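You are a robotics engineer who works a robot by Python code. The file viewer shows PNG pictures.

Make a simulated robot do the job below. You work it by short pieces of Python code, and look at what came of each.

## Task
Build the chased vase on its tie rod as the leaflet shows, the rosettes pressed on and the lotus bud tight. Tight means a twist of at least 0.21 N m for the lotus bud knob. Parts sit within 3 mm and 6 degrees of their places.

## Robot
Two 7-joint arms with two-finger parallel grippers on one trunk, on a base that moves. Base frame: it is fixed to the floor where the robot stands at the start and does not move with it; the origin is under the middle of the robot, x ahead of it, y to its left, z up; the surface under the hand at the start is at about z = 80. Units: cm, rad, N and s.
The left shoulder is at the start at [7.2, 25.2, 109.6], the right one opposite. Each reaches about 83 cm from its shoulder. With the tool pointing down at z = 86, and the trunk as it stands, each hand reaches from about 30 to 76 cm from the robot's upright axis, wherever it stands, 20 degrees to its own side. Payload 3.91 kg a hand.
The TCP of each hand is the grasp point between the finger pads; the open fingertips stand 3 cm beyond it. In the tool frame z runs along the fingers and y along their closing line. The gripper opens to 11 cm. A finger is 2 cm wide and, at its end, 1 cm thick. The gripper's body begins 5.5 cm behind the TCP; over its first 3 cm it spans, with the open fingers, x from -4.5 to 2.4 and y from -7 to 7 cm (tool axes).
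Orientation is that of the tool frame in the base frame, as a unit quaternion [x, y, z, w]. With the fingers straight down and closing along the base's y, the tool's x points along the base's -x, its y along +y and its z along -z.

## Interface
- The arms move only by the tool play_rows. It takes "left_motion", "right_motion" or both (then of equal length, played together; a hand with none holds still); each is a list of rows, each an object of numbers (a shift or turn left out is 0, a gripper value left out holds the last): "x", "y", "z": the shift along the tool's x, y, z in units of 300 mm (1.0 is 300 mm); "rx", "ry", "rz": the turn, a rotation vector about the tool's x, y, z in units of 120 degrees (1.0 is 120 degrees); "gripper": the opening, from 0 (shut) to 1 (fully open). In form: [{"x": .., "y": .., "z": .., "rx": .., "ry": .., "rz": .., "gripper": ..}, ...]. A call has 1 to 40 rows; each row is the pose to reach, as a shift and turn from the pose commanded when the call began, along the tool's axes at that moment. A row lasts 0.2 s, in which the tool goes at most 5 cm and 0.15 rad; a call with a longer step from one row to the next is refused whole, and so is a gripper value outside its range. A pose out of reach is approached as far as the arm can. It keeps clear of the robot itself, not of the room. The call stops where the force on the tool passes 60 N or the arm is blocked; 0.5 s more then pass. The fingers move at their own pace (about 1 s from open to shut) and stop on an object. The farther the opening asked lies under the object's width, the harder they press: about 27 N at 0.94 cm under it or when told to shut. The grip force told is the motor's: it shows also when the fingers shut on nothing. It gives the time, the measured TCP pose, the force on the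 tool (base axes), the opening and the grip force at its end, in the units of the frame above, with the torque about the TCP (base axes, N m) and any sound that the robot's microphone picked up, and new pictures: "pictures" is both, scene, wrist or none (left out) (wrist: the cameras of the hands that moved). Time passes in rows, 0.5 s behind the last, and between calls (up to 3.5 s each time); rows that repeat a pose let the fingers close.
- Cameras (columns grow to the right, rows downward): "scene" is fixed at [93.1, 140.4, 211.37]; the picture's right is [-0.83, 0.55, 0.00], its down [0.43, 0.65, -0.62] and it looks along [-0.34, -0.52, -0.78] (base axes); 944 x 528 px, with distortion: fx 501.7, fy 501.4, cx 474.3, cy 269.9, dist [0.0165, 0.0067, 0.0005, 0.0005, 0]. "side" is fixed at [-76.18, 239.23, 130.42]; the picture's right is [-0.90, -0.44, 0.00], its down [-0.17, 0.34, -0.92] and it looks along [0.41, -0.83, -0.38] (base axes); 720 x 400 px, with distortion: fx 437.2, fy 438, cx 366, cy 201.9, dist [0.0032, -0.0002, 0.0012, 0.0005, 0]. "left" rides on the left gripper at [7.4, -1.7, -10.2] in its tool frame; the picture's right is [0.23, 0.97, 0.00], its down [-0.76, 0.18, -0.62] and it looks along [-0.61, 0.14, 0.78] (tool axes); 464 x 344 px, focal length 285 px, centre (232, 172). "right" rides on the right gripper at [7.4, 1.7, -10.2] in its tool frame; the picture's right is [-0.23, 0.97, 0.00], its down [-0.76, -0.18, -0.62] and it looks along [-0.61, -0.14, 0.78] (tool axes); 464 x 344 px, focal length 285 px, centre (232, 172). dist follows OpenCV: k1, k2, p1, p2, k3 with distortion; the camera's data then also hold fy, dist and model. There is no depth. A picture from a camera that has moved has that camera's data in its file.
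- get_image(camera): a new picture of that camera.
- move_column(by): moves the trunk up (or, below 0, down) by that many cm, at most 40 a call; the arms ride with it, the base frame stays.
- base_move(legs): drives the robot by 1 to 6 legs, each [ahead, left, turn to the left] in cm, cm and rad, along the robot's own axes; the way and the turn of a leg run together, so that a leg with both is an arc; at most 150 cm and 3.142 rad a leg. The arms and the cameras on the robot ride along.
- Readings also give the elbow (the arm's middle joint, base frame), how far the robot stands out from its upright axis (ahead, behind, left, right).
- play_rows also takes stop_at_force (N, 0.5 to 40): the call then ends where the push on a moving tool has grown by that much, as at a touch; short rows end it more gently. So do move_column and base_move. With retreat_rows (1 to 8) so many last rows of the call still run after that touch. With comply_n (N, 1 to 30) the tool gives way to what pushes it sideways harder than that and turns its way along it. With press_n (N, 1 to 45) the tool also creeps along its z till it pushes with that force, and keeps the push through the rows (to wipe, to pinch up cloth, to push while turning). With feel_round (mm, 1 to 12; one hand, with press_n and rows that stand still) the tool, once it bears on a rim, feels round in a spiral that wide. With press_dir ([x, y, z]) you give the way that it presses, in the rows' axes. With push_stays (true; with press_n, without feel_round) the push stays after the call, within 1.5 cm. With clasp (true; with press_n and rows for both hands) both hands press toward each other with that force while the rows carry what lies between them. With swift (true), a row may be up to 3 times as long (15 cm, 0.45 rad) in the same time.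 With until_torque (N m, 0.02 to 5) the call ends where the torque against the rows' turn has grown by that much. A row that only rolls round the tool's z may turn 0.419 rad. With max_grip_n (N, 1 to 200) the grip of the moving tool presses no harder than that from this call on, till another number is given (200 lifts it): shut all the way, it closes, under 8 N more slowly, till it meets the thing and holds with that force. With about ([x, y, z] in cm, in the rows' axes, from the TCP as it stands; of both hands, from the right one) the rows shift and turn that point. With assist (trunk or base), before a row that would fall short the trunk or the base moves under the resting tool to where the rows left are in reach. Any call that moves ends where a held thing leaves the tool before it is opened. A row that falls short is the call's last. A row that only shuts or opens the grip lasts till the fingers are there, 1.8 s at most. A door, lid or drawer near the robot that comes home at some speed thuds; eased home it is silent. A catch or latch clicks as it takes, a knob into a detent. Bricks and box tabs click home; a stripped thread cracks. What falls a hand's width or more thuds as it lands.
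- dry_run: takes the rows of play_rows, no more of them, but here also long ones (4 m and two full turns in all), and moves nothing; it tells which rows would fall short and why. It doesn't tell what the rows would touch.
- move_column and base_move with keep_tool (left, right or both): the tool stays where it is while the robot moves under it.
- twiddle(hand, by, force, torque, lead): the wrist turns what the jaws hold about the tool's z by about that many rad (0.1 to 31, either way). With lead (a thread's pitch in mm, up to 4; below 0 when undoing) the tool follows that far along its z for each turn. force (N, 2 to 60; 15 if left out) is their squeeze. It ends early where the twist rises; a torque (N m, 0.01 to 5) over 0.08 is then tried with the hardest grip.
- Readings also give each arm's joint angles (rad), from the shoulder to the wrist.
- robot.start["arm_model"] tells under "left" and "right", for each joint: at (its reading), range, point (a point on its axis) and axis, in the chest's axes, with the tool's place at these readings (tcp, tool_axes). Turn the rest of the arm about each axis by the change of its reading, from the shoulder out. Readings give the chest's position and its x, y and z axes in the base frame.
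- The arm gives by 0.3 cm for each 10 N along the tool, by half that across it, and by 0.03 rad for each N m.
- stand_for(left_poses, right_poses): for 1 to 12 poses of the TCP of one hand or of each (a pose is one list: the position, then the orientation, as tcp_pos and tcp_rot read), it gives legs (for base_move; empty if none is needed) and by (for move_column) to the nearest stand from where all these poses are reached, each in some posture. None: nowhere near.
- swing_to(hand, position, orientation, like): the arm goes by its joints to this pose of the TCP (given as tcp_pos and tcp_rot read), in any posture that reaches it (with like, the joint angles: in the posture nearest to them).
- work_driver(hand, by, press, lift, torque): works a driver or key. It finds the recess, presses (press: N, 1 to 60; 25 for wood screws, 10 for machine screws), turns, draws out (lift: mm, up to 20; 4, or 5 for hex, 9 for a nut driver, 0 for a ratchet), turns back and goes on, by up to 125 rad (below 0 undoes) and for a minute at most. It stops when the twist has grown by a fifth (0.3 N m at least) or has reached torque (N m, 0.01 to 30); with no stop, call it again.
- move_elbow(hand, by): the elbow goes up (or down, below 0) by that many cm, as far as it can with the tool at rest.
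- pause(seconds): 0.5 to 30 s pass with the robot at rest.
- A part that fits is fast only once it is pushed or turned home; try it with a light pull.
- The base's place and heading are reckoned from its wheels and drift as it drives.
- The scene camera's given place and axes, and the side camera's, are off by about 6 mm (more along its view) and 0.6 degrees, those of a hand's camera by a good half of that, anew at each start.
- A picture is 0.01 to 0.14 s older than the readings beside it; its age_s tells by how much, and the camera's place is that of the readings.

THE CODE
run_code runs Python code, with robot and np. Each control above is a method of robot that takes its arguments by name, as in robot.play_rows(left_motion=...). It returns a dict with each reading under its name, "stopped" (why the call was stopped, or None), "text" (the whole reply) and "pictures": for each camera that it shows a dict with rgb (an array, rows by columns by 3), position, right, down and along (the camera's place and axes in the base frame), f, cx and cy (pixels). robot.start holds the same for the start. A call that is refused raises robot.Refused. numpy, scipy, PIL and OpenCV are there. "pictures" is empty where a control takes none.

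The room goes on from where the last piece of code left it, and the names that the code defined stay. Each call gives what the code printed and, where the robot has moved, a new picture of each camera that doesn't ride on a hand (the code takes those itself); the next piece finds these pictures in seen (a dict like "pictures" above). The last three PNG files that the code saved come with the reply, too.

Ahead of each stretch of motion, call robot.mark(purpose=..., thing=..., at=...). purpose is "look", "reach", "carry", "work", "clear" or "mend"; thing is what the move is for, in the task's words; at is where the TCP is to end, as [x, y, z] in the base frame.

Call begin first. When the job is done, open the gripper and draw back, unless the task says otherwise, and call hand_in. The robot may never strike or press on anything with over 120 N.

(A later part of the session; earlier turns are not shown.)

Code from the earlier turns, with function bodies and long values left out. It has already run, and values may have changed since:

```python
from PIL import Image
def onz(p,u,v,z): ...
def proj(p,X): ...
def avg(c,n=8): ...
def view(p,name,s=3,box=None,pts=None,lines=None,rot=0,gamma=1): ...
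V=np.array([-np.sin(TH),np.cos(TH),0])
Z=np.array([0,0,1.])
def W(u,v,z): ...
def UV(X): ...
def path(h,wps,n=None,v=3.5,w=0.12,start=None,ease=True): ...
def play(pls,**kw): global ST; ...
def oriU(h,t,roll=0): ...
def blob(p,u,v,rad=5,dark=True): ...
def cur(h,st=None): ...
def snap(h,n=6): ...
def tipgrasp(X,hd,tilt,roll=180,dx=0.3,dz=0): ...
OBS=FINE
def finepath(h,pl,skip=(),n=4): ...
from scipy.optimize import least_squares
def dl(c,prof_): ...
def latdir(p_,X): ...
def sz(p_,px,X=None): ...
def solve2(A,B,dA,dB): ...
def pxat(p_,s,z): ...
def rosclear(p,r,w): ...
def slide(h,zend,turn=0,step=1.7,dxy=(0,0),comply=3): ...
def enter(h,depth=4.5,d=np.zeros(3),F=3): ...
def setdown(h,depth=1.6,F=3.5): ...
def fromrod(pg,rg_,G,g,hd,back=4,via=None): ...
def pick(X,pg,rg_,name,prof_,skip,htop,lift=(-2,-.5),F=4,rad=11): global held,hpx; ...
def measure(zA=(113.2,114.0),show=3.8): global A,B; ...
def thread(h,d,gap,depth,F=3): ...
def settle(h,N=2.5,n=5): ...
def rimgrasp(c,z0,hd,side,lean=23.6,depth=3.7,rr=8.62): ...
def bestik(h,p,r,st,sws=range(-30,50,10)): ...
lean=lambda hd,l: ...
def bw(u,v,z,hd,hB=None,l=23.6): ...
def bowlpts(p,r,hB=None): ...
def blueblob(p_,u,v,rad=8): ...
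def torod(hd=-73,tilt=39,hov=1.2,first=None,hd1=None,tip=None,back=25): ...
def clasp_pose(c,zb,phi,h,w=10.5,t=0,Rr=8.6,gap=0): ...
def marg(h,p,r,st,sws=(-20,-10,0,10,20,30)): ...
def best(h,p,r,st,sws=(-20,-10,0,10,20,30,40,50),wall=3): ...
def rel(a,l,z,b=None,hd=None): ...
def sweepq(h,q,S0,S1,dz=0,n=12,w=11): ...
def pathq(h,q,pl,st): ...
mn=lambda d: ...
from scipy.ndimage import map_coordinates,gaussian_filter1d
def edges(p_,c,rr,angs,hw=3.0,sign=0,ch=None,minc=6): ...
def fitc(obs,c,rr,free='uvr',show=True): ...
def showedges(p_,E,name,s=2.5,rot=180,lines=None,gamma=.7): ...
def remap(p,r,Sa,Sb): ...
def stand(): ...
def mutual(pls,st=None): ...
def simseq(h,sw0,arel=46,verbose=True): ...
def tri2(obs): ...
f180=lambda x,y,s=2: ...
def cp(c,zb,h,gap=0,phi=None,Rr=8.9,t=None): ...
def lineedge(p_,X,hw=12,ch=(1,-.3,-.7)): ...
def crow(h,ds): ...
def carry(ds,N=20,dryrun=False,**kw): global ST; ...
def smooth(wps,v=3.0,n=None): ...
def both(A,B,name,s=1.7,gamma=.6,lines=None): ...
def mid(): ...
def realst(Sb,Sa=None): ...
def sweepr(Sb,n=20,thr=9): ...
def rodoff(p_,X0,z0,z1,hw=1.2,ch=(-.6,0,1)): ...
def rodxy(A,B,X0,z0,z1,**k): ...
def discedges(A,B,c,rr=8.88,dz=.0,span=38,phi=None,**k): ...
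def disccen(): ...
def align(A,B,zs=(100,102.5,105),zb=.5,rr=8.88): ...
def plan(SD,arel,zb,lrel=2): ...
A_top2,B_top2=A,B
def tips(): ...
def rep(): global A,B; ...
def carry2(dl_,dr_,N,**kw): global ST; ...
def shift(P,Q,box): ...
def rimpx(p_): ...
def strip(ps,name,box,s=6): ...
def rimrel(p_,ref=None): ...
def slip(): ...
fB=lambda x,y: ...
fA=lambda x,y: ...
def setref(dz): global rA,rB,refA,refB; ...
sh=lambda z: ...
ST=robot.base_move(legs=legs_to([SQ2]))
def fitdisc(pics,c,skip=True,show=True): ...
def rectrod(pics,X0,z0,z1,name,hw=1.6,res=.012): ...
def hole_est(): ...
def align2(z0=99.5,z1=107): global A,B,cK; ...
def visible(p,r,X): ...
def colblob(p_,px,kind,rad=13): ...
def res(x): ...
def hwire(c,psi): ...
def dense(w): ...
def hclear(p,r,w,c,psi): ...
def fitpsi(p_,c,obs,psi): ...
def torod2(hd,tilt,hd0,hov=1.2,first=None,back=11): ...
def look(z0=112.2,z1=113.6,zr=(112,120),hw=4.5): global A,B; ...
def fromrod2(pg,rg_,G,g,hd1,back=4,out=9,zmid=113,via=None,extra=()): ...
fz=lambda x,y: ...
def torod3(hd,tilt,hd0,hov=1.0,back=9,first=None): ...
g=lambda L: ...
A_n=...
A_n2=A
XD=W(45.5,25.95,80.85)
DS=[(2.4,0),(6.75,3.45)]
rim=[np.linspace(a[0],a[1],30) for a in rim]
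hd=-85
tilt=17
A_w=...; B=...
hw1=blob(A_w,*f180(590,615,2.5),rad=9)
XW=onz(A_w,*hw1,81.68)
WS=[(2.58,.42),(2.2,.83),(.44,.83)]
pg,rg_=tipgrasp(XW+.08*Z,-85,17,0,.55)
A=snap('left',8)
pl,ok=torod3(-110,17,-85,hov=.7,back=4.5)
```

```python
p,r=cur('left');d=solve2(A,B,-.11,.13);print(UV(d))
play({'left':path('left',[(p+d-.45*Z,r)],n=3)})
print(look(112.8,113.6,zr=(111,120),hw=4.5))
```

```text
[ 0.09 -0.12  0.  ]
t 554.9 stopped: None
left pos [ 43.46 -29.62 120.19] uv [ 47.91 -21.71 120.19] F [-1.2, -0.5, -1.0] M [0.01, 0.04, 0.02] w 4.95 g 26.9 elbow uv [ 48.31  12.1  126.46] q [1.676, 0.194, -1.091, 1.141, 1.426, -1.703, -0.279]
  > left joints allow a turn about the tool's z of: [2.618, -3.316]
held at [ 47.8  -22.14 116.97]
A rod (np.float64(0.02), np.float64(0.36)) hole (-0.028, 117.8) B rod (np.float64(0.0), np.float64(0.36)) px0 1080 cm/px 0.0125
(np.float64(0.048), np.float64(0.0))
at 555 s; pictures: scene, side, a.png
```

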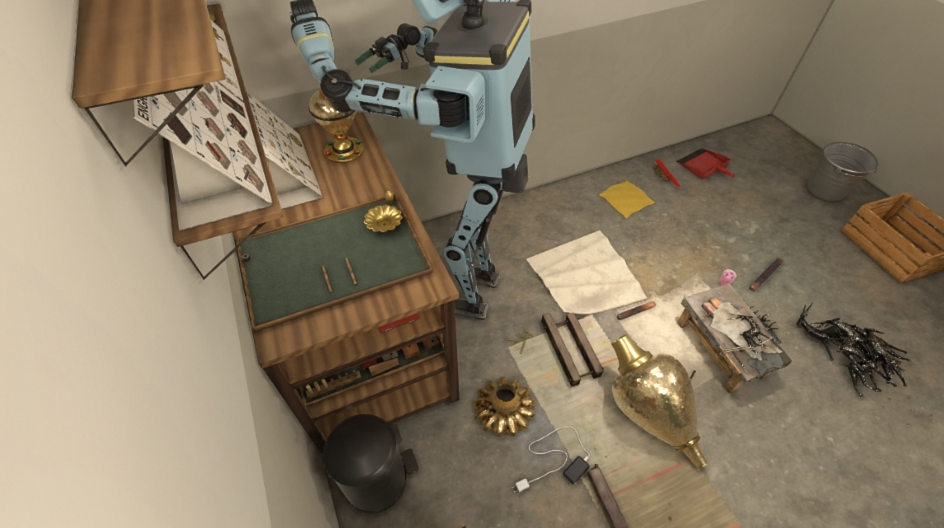

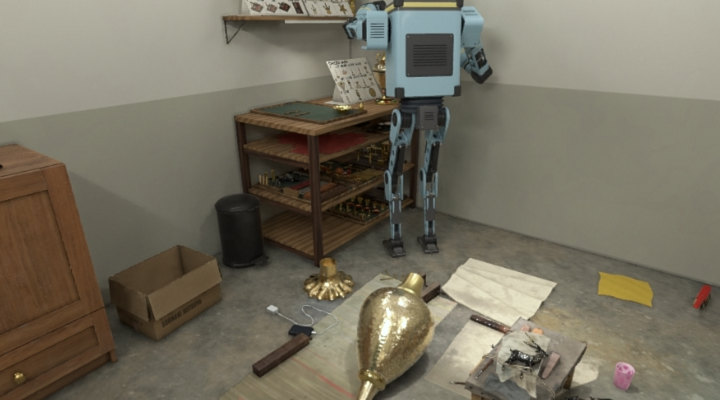

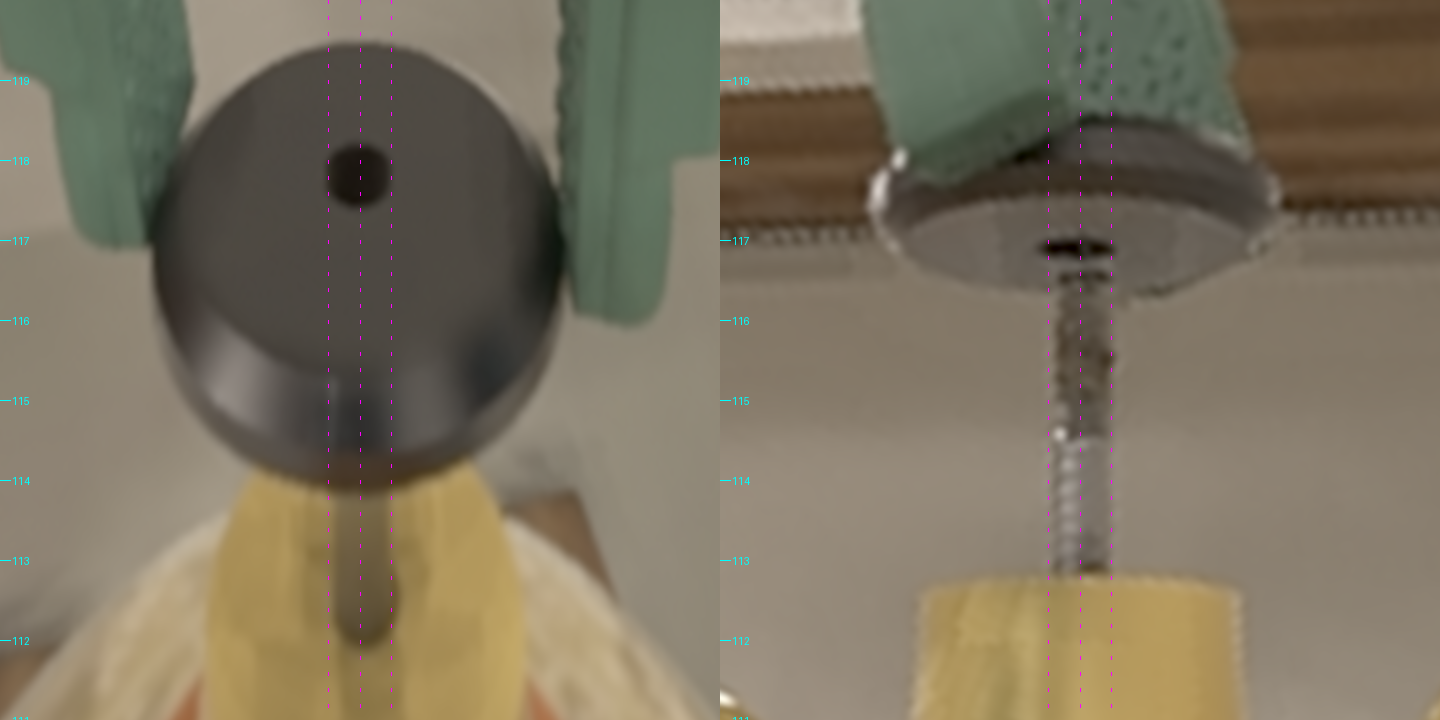

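```python
A=enter('left',4.2,d=solve2(A,B,.06,.07))
if ST['stopped'] is None: A=settle('left',3)
B=snap('right',8)
view(A,'a.png',2,rot=180,gamma=.8);view(B,'b.png',2,rot=180,gamma=.8)
```

```text
t 557.9 stopped: None
left pos [ 43.37 -29.66 115.93] uv [ 47.82 -21.76 115.93] F [0.5, -0.4, 0.0] M [0.01, 0.01, -0.01] w 4.95 g 27.4 elbow uv [ 48.8   12.51 124.29] q [1.614, 0.222, -1.133, 1.196, 1.41, -1.635, -0.267]
  > left joints allow a turn about the tool's z of: [2.618, -3.316]
held at [ 47.69 -22.2  112.72]
t 559.1 stopped: None
left pos [ 43.44 -29.68 115.66] uv [ 47.9  -21.77 115.66] F [-0.2, 0.4, 4.9] M [-0.01, -0.05, 0.02] w 4.95 g 26.7 elbow uv [ 48.71  12.55 123.93] q [1.609, 0.222, -1.134, 1.199, 1.405, -1.63, -0.267]
  > left joints allow a turn about the tool's z of: [2.618, -3.316]
held at [ 47.74 -22.2  112.53]
at 559 s; pictures: scene, side, a.png, b.png
```

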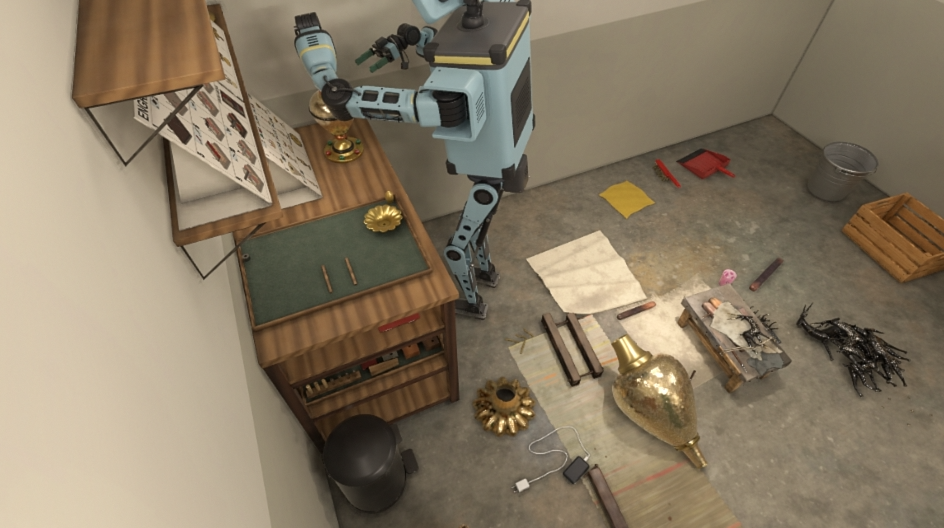

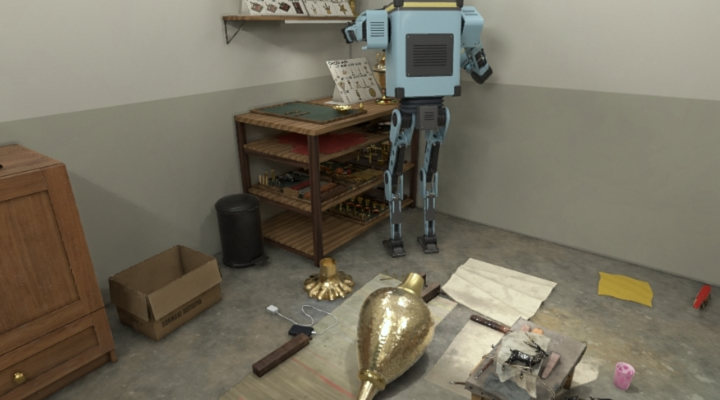

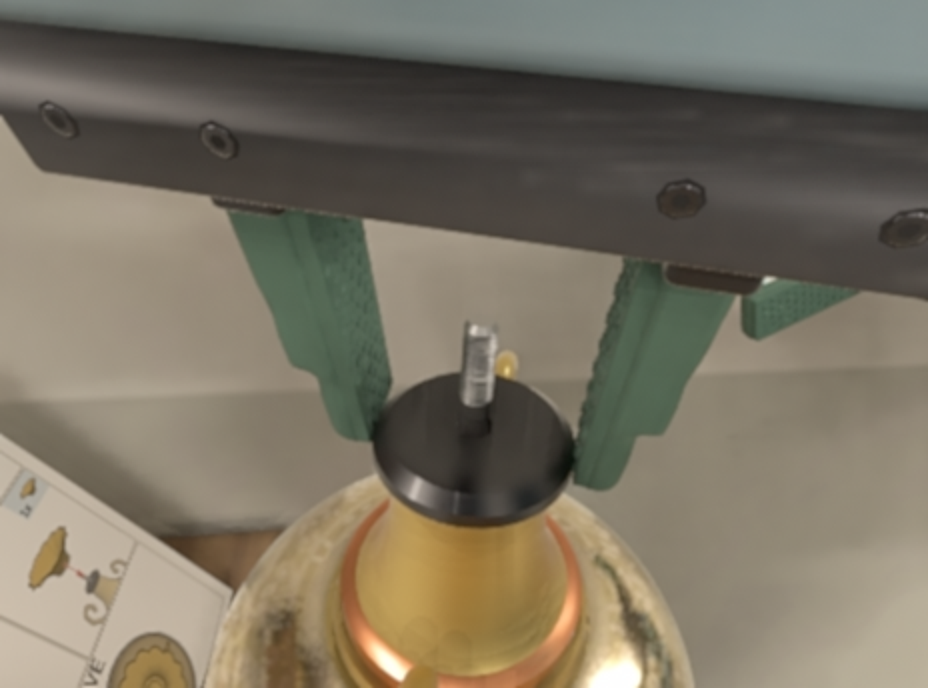

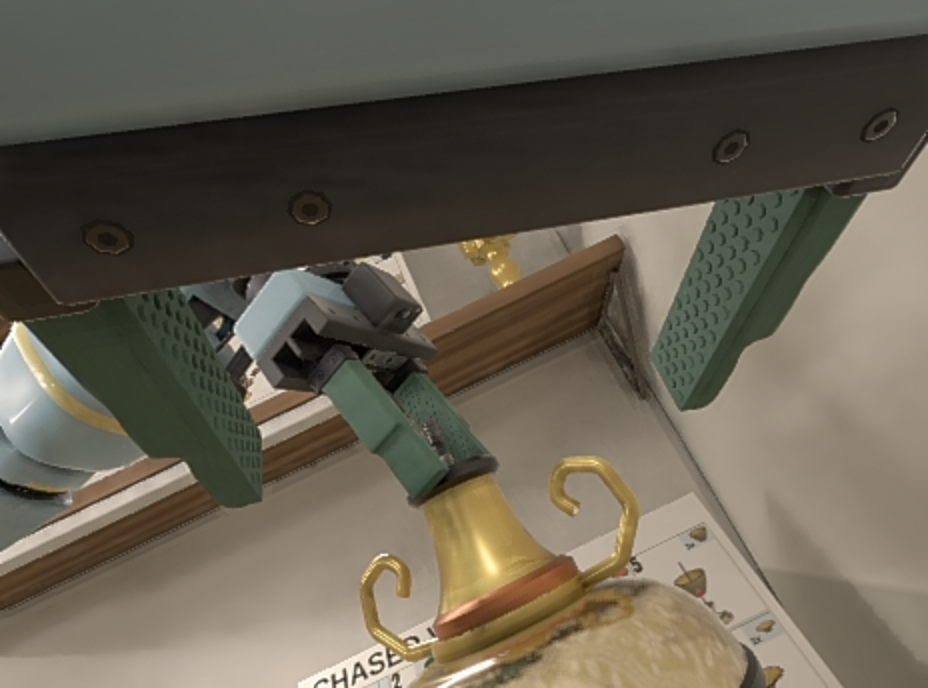

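```python
def pics():
    out={}
    for k,v in list(globals().items()):
        if isinstance(v,dict):
            if 'rgb' in v and 'position' in v: out[k]=v
            else:
                for k2,v2 in v.items():
                    if isinstance(v2,dict) and 'rgb' in v2 and 'position' in v2: out[k+'.'+str(k2)]=v2
        elif isinstance(v,(list,tuple)):
            for i,v2 in enumerate(v):
                if isinstance(v2,dict) and 'rgb' in v2 and 'position' in v2: out[k+'[%d]'%i]=v2
    return out
PICS=pics();sel=[]
for k,v in PICS.items():
    if np.asarray(v['rgb']).shape[1]!=464: continue
    X=XD+2*Z;d=X-np.array(v['position'])
    if d@np.array(v['along'])<0: continue
    px=proj(v,X)[0]
    if -30<px[0]<494 and -30<px[1]<260: print(k,px.round(0),round(float(np.linalg.norm(d)),1),UV(np.array(v['position'])).round(0));sel.append(k)
print(list(PICS))
```

```text
L0 [216. 140.] 45.3 [ 22.  19. 121.]
R0 [480.  32.] 48.8 [ 35.  -4. 120.]
L1 [75. 44.] 44.1 [ 31.  42. 121.]
R1 [308. -19.] 38.6 [ 41.  18. 120.]
R4 [334. 251.] 27.7 [ 59.  32. 106.]
L4 [75. 44.] 44.1 [ 31.  42. 121.]
C0 [475.  34.] 48.6 [ 35.  -3. 120.]
B2 [143. 166.] 26.5 [ 49.  15. 107.]
B3 [179. 145.] 37.4 [ 49.  15. 118.]
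Lk [100.  28.] 54.7 [ 30.  43. 133.]
A_top [149. 201.] 47.5 [ 51.  60. 116.]
B_disc [420. 155.] 62.5 [ 25. -22. 117.]
A_top2 [195. 134.] 46.0 [ 44.  58. 116.]
A_n [-30.  34.] 24.0 [66. 32. 93.]
['seen.scene', 'seen.side', 'S', 'L0', 'R0', 'A', 'L1', 'R1', 'R2', 'S3', 'R4', 'L4', 'p_', 'S5', 'S5c', 'C0', 'B1', 'B2', 'S6', 'S6c', 'B3', 'F1', 'F2', 'F3', 'F4', 'F5', 'F6', 'FOOT1', 'Rk', 'Lk', 'Lk2', 'RkH', 'O', 'Lk3', 'Sc', 'T1', 'T2', 'T3', 'T4', 'q_', 'A1', 'A2', 'Sn', 'B', 'A190', 'A10', 'AB', 'AB0', 'AB1', 'AB2', 'AB3', 'AG', 'A310', 'ABD', 'AH0', 'AH1', 'AT0', 'BT0', 'ABL', 'ABE', 'ASA', 'ABW', 'ABW1', 'ABW2', 'ACY', 'A_bowl', 'B_bowl', 'S_rod', 'A_top', 'B_top', 'A0', 'B0', 'A_disc', 'B_disc', 'A_top2', 'B_top2', 'A_slip', 'B_slip', 'A_h', 'A_h2', 'A_c', 'A_c2', 'A_n', 'A_n2', 'A_w', 'A_w2']
at 559 s; pictures: none, as the robot has not moved
```

```python
def crop(v,X,half=8.5,size=460,lines=None,gamma=.8):
    px=proj(v,X)[0];dist=(X-np.array(v['position']))@np.array(v['along']);h=half/dist*v['f']
    box=(int(px[0]-h),int(px[1]-h),int(px[0]+h),int(px[1]+h));s=size/(box[2]-box[0])
    view(v,'t.png',s,box=box,gamma=gamma,lines=lines);im=Image.open('t.png').resize((size,size))
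    up=proj(v,X+Z)[0]-px;ang=np.degrees(np.arctan2(up[0],-up[1]));return np.asarray(im.rotate(ang))
ims=[crop(PICS[k],XD+2*Z) for k in ['R4','B2','B3','A_top','A_top2','B_disc']]
Image.fromarray(np.vstack([np.hstack(ims[:3]),np.hstack(ims[3:])])).save('a.png')
view(A_n,'b.png',6,box=(0,0,110,150),rot=180,gamma=.6)
Sd=avg('side',20) if 'avg' in globals() else None
```

```text
at 559 s; pictures: t.png, a.png, b.png
```

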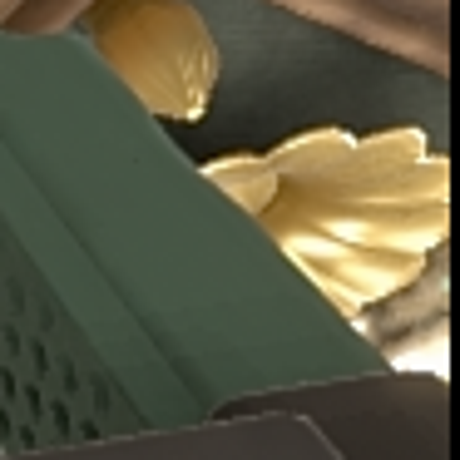

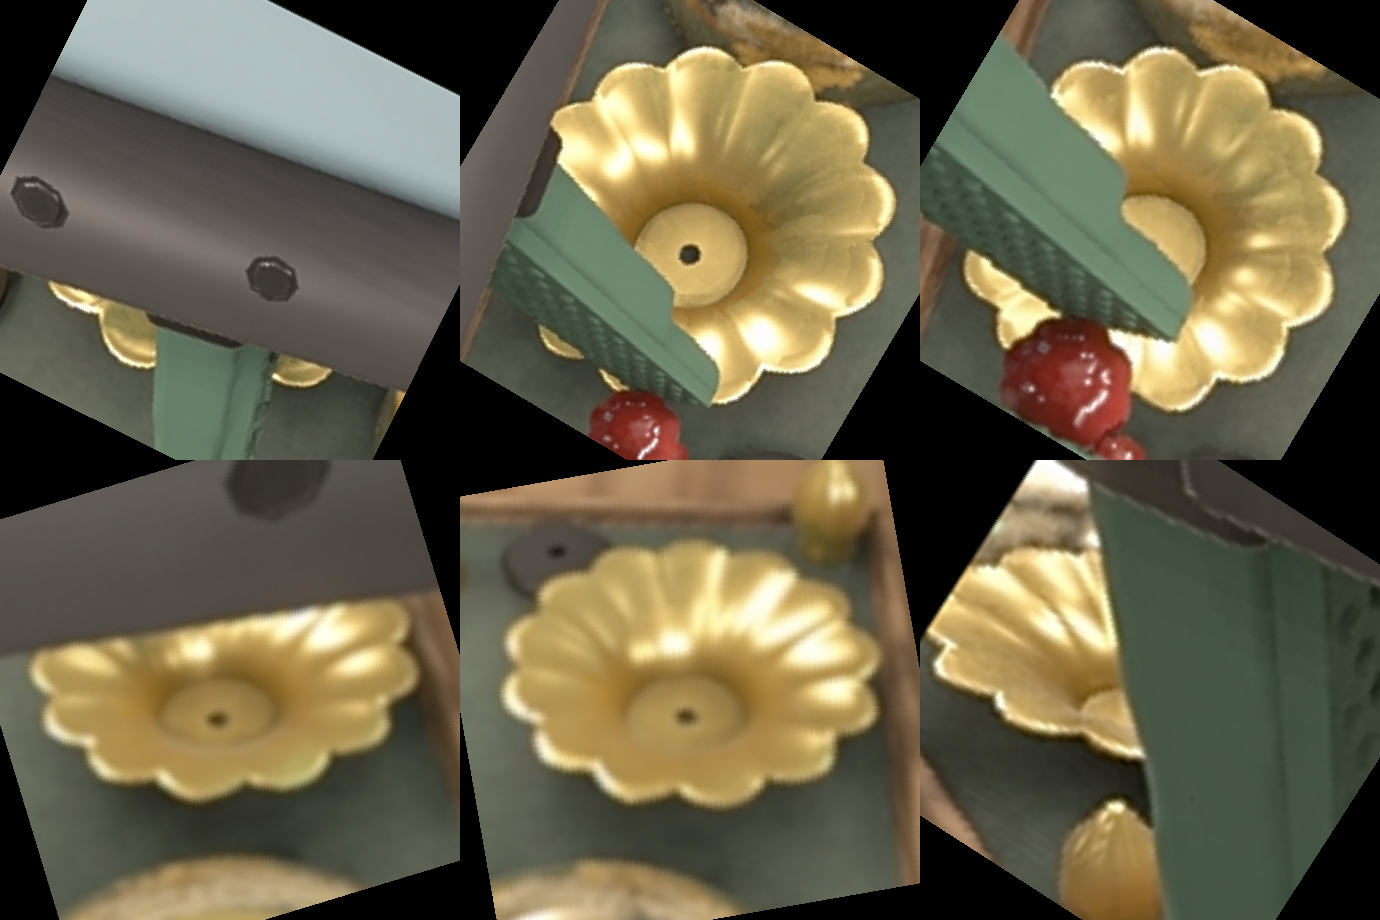

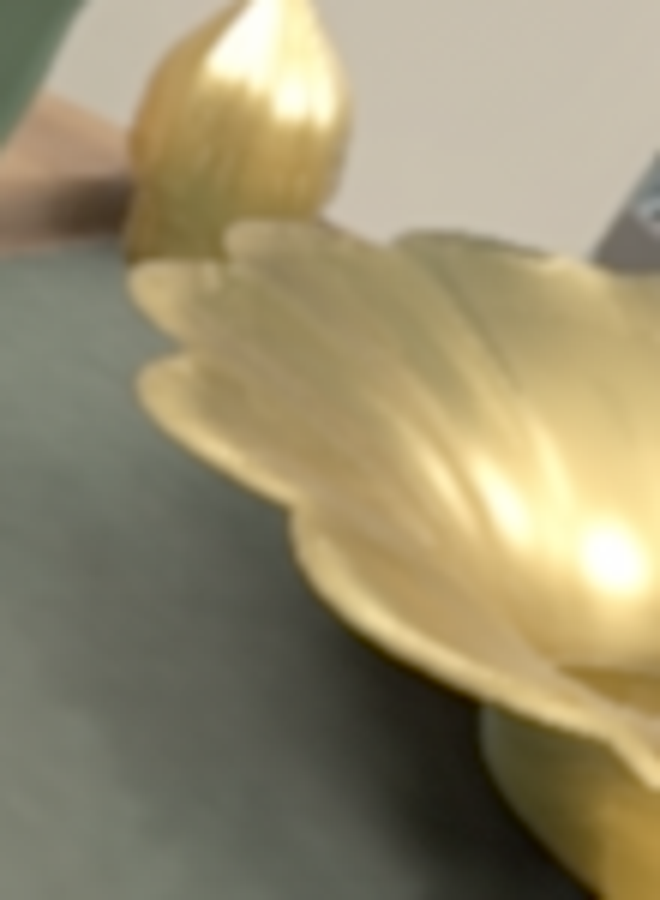

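```python
ks=['Rk','Lk','Lk2','RkH','Lk3','T1','T2','T3','T4','F1','F2','F3']
ims=[np.clip(np.asarray(PICS[k]['rgb'],float),0,255).astype(np.uint8)[:344,:464] for k in ks]
Image.fromarray(np.vstack([np.hstack(ims[i:i+3]) for i in range(0,12,3)])).save('a.png')
import os;print(sorted(os.listdir('.')))
```

```text
['.link', '.mark', '.new', '.shown', 'a.png', 'b.png', 'c.png', 'l.png', 'now.json', 'pics', 'printed.txt', 'r.png', 's.png', 't.png']
at 559 s; pictures: a.png
```

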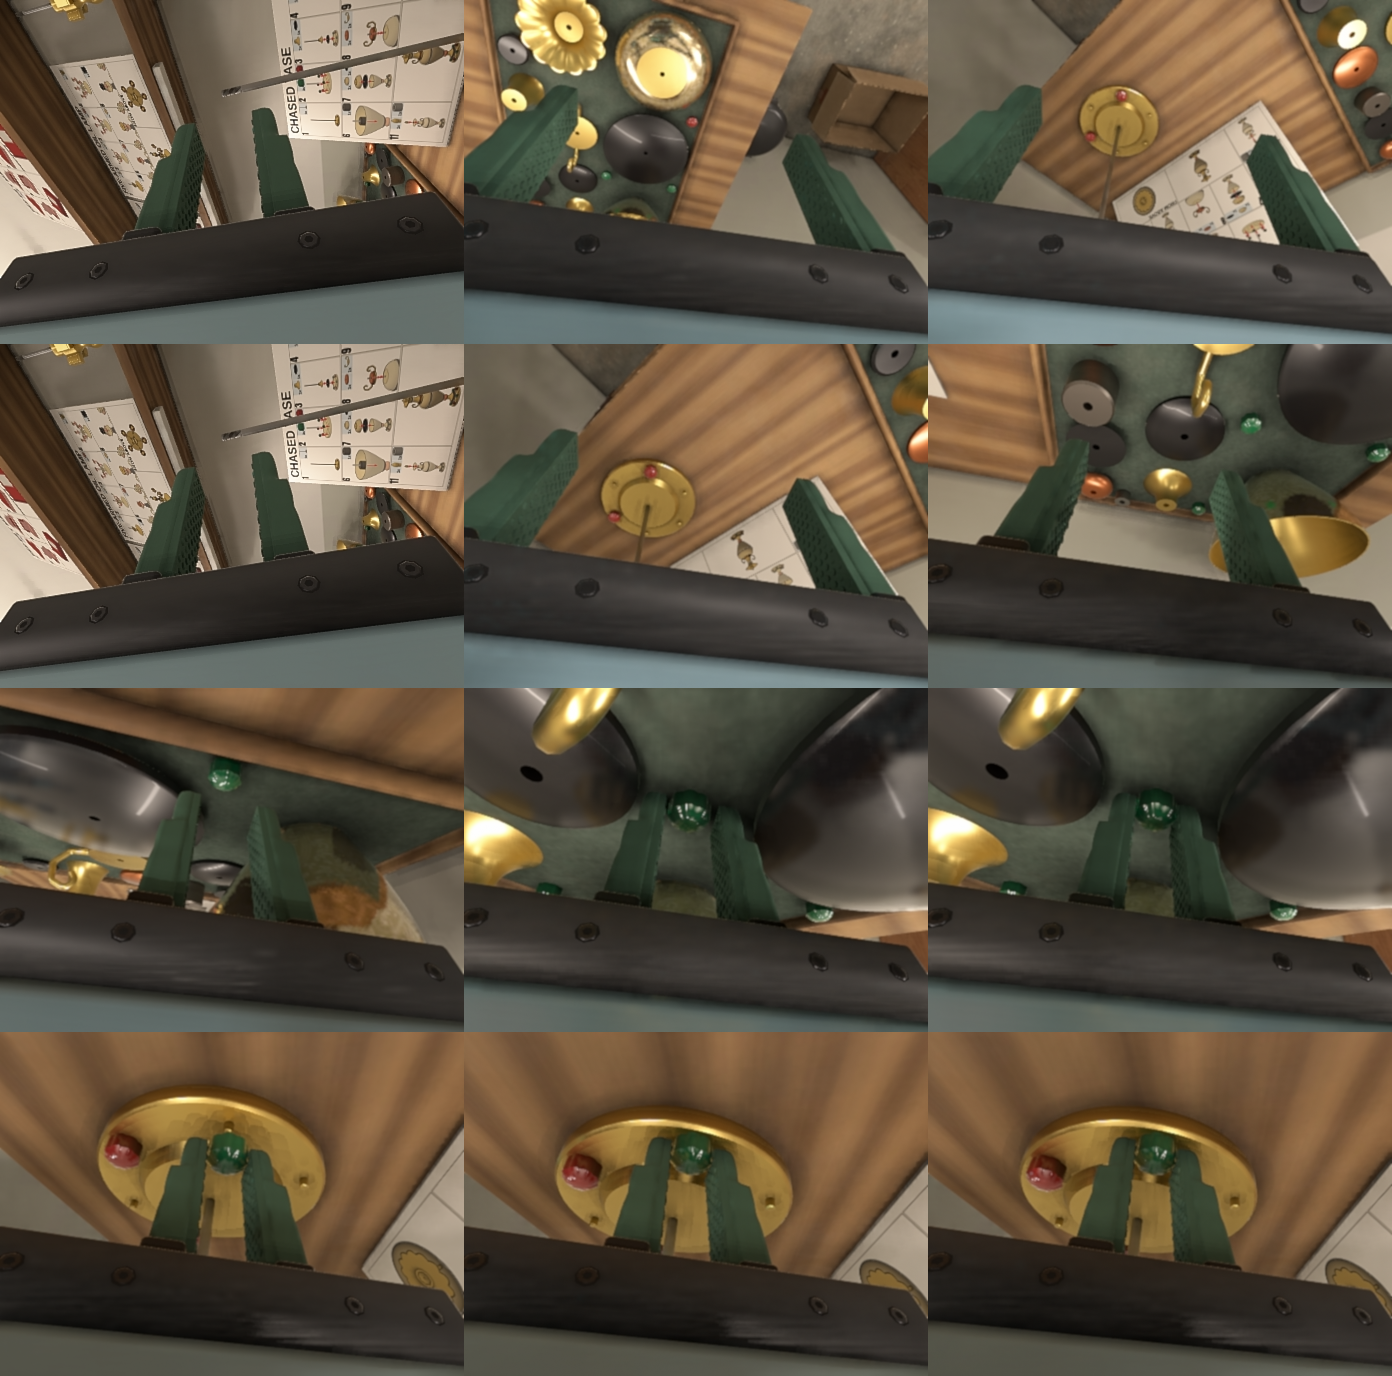

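```python
def leafrect(v,v0=3,v1=-28,s0=0,s1=19.5,res=.03):
    vs=np.arange(v0,v1,-res);ss=np.arange(s1,s0,-res);e=W(9.1,0,16.4);e=e/np.linalg.norm(e)
    P=W(62.3,0,80)[None,None]+vs[None,:,None]*V[None,None]+ss[:,None,None]*e[None,None]
    px=proj(v,P.reshape(-1,3));im=np.asarray(v['rgb'],float)
    out=np.stack([map_coordinates(im[...,k],px[:,::-1].T,order=3) for k in range(3)],-1).reshape(len(ss),len(vs),3);return np.clip(out,0,255).astype(np.uint8)
n_=W(-16.4,0,9.1);n_/=np.linalg.norm(n_)
for nm,X in(('mid',W(64,-13,83)),('right',W(64,-22,83)),('10',W(67,-22,88.5))):
    L=[]
    for k,v in PICS.items():
        if np.asarray(v['rgb']).shape[1]!=464: continue
        d=X-np.array(v['position']);dist=d@np.array(v['along'])
        if dist<0:continue
        px=proj(v,X)[0]
        if 0<px[0]<464 and 0<px[1]<235:
            a=proj(v,X+V)[0]-px;b=proj(v,X+W(.485,0,.874))[0]-px;L.append((round(float(np.sqrt(abs(a[0]*b[1]-a[1]*b[0]))),1),k,px.round(0).tolist()))
    print(nm,sorted(L)[::-1][:8])
```

```text
mid [(9.3, 'A190', [373.0, 212.0]), (7.0, 'RkH', [443.0, 63.0]), (7.0, 'Rk', [443.0, 63.0]), (6.3, 'q_', [364.0, 81.0]), (6.3, 'O', [364.0, 81.0]), (6.1, 'p_', [279.0, 180.0]), (5.8, 'R0', [185.0, 169.0]), (5.8, 'C0', [182.0, 170.0])]
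right [(21.2, 'A10', [448.0, 47.0]), (8.5, 'A_bowl', [370.0, 4.0]), (8.2, 'A190', [291.0, 209.0]), (7.5, 'q_', [367.0, 20.0]), (7.5, 'O', [367.0, 21.0]), (6.3, 'p_', [224.0, 177.0]), (6.0, 'B_disc', [133.0, 160.0]), (5.7, 'R0', [131.0, 171.0])]
10 [(10.4, 'R2', [124.0, 44.0]), (8.7, 'A_bowl', [389.0, 51.0]), (7.5, 'RkH', [404.0, 5.0]), (7.5, 'Rk', [404.0, 5.0]), (6.7, 'q_', [322.0, 26.0]), (6.7, 'p_', [222.0, 217.0]), (6.7, 'O', [322.0, 27.0]), (6.2, 'R0', [127.0, 208.0])]
at 559 s; pictures: none, as the robot has not moved
```

```python
ims=[leafrect(PICS[k],v0=-5,v1=-29,s0=-1,s1=14,res=.035) for k in ['A190','O','RkH','A10','R2','A_bowl']]
Image.fromarray(np.vstack([np.hstack(ims[i:i+2]) for i in range(0,6,2)])).save('a.png')
view(A,'b.png',8,box=(360,0,464,130),rot=180,gamma=.9)
```

```text
at 559 s; pictures: a.png, b.png
```

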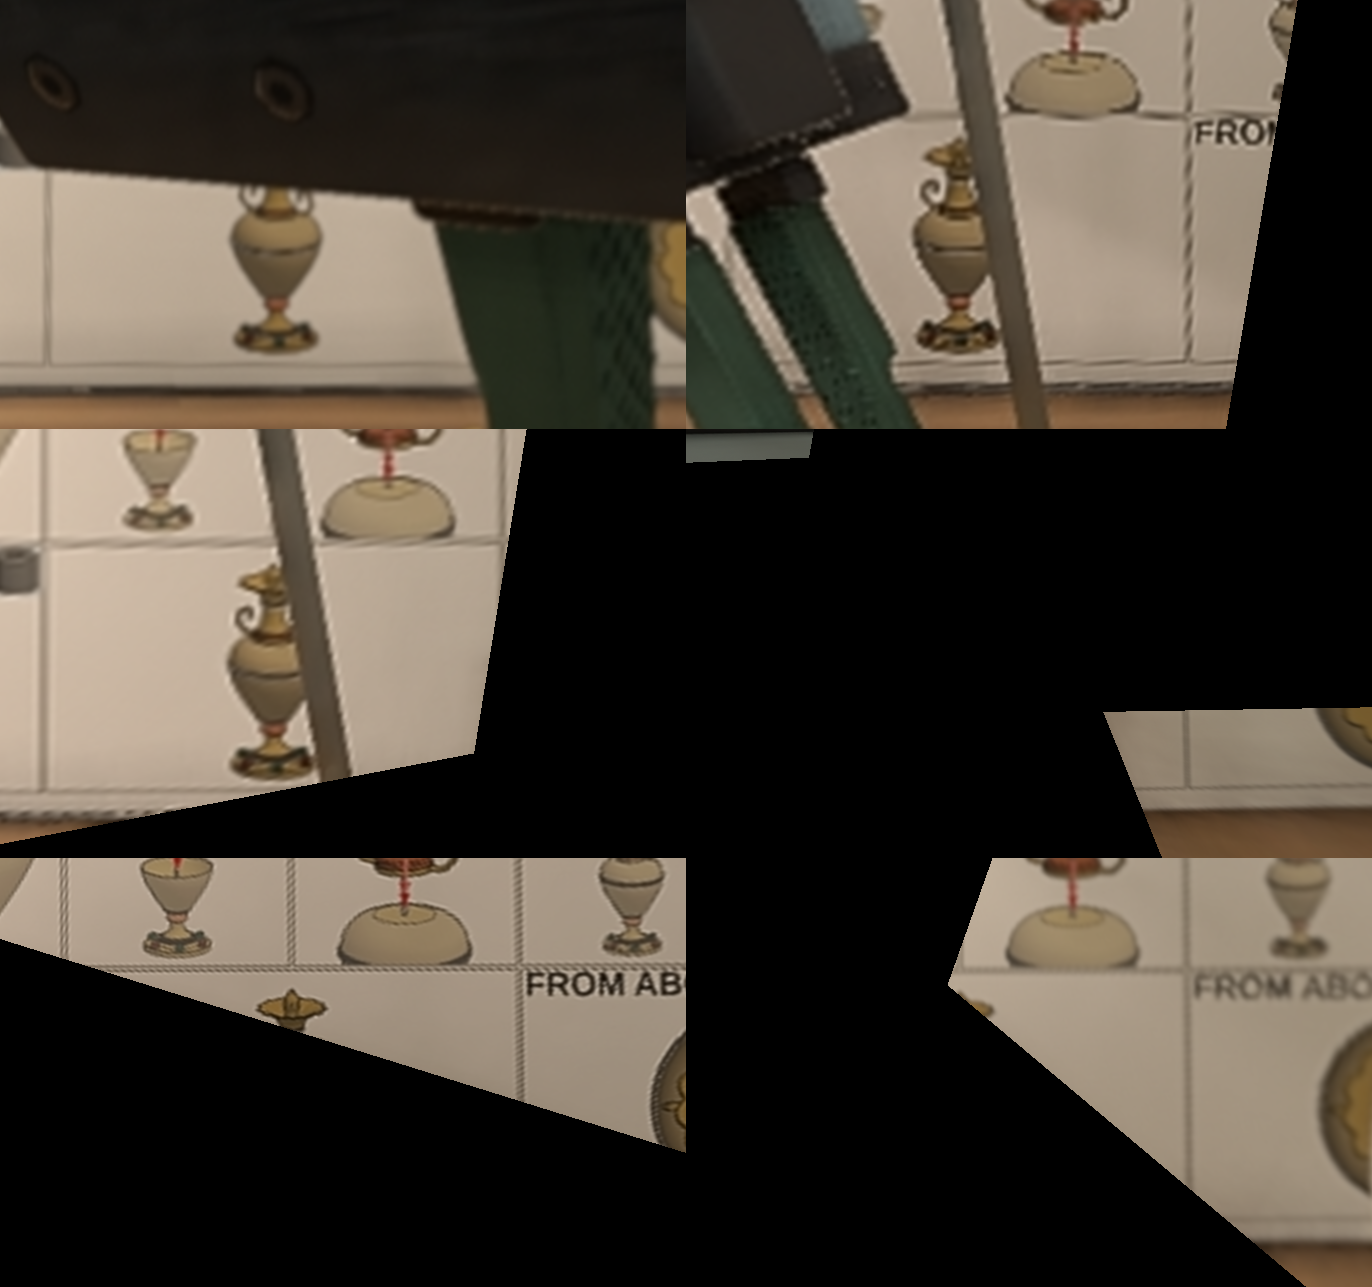

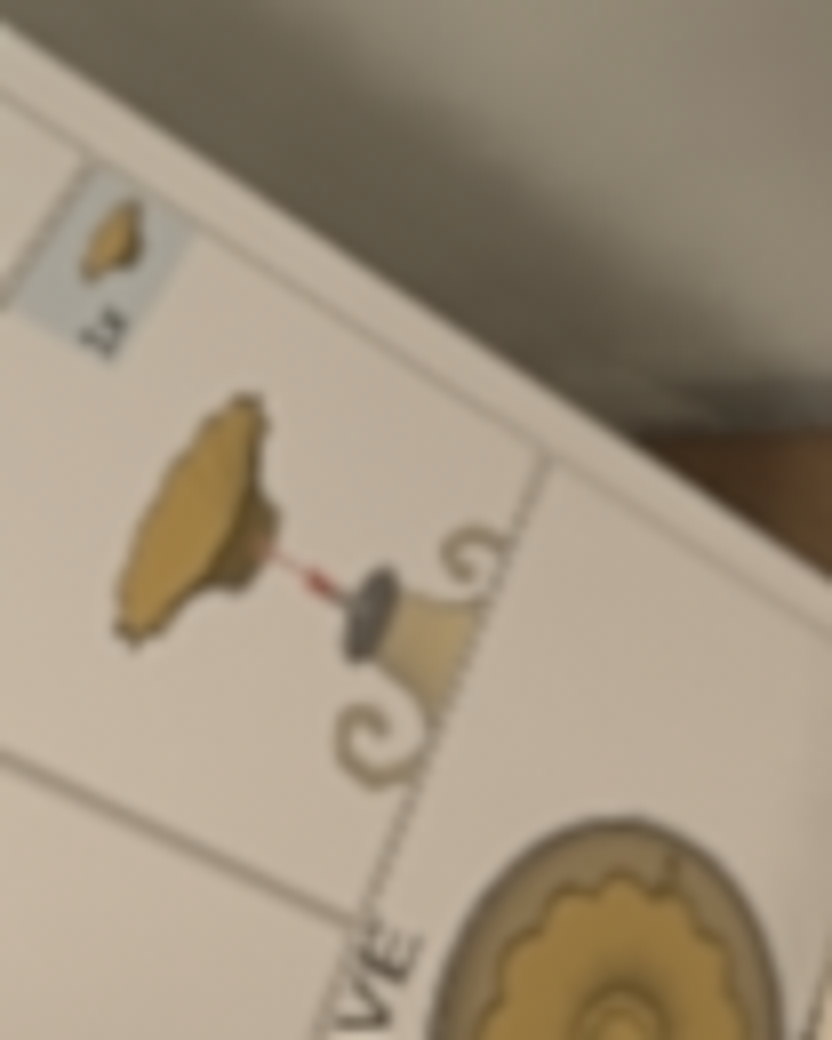

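```python
B=snap('right',12);p,r=cur('left')
def boxl(p,r,x0,x1,y0,y1,z0,z1):
    L=[]
    for z in(z0,z1):L.append([[x0,y0,z],[x1,y0,z],[x1,y1,z],[x0,y1,z],[x0,y0,z]])
    for x in(x0,x1):
        for y in(y0,y1):L.append([[x,y,z0],[x,y,z1]])
    return [p+r.apply(np.array(l,float)) for l in L]
view(B,'a.png',7,box=(220,80,380,230),rot=180,gamma=.6,lines=boxl(p,r,-2.4,2.4,-7,7,-5.5,-8.5)+boxl(p,r,-1,1,2.48,3.48,0,3)+boxl(p,r,-1,1,-2.48,-3.48,0,3))
view(B,'b.png',7,box=(220,80,380,230),rot=180,gamma=.6)
```

```text
at 559 s; pictures: a.png, b.png
```

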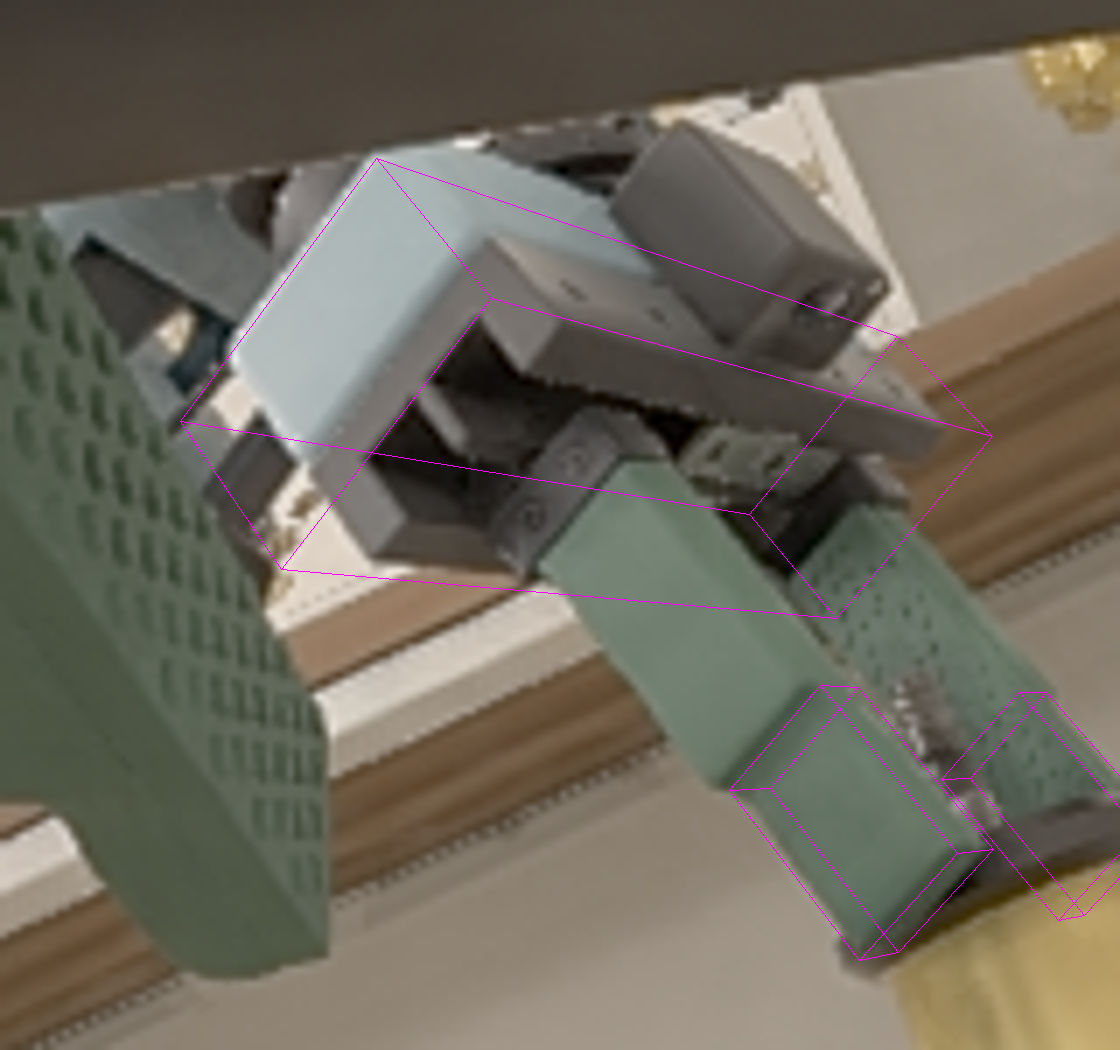

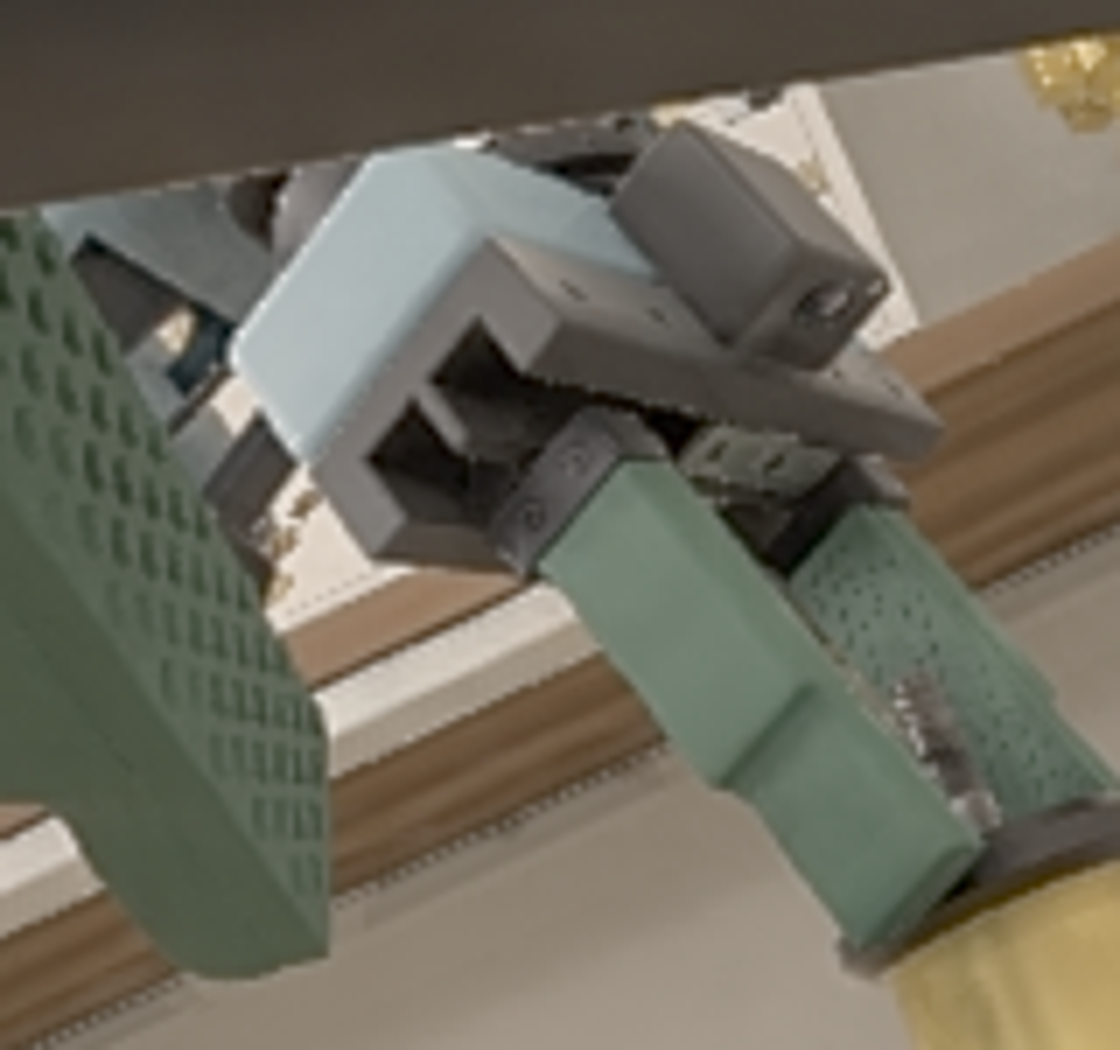

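```python
def c2px(x,y,box,s): 
    Wd=(box[2]-box[0])*s;H=(box[3]-box[1])*s;return np.array([box[0]+(Wd-x)/s-.5,box[1]+(H-y)/s-.5])
bx=(220,80,380,230);ob=[c2px(*q,bx,7) for q in[(560,312),(375,560),(943,425),(497,238),(310,465),(862,958),(983,845)]]
sy=np.sign(r.inv().apply(np.array(B['position'])-p)[1]);print(sy)
def res(x):
    a,b,z,z2=x[:4];off=x[4]*W(0,1,0)+x[5]*Z
    P=np.array([[-a,sy*b,z],[a,sy*b,z],[-a,-sy*b,z],[-a,sy*b,z2],[a,sy*b,z2],[.93,sy*3.2,2.98],[-.93,sy*3.2,2.98]])
    return np.r_[(proj(B,p+off+r.apply(P))-ob).ravel(),x[4]*3,x[5]*3]
f=least_squares(res,[2,6,-5.5,-7,0,0]);print(f.x,f.fun.round(1))
view(A_w,'a.png',4,box=(0,0,320,130),rot=180,gamma=1.2)
view(A_n2,'b.png',6,box=(0,0,130,130),rot=180,gamma=1.0)
view(A_top2,'c.png',10,box=(140,85,250,180),rot=180,gamma=1.0)
```

```text
-1.0
[ 2.25  5.39 -5.71 -7.53 -0.07  0.01] [-0.3 -0.7  0.2  0.5 -0.   0.4  0.5  0.5 -0.3 -0.7 -2.3  1.   2.2 -1.  -0.2  0. ]
at 559 s; pictures: a.png, b.png, c.png
```

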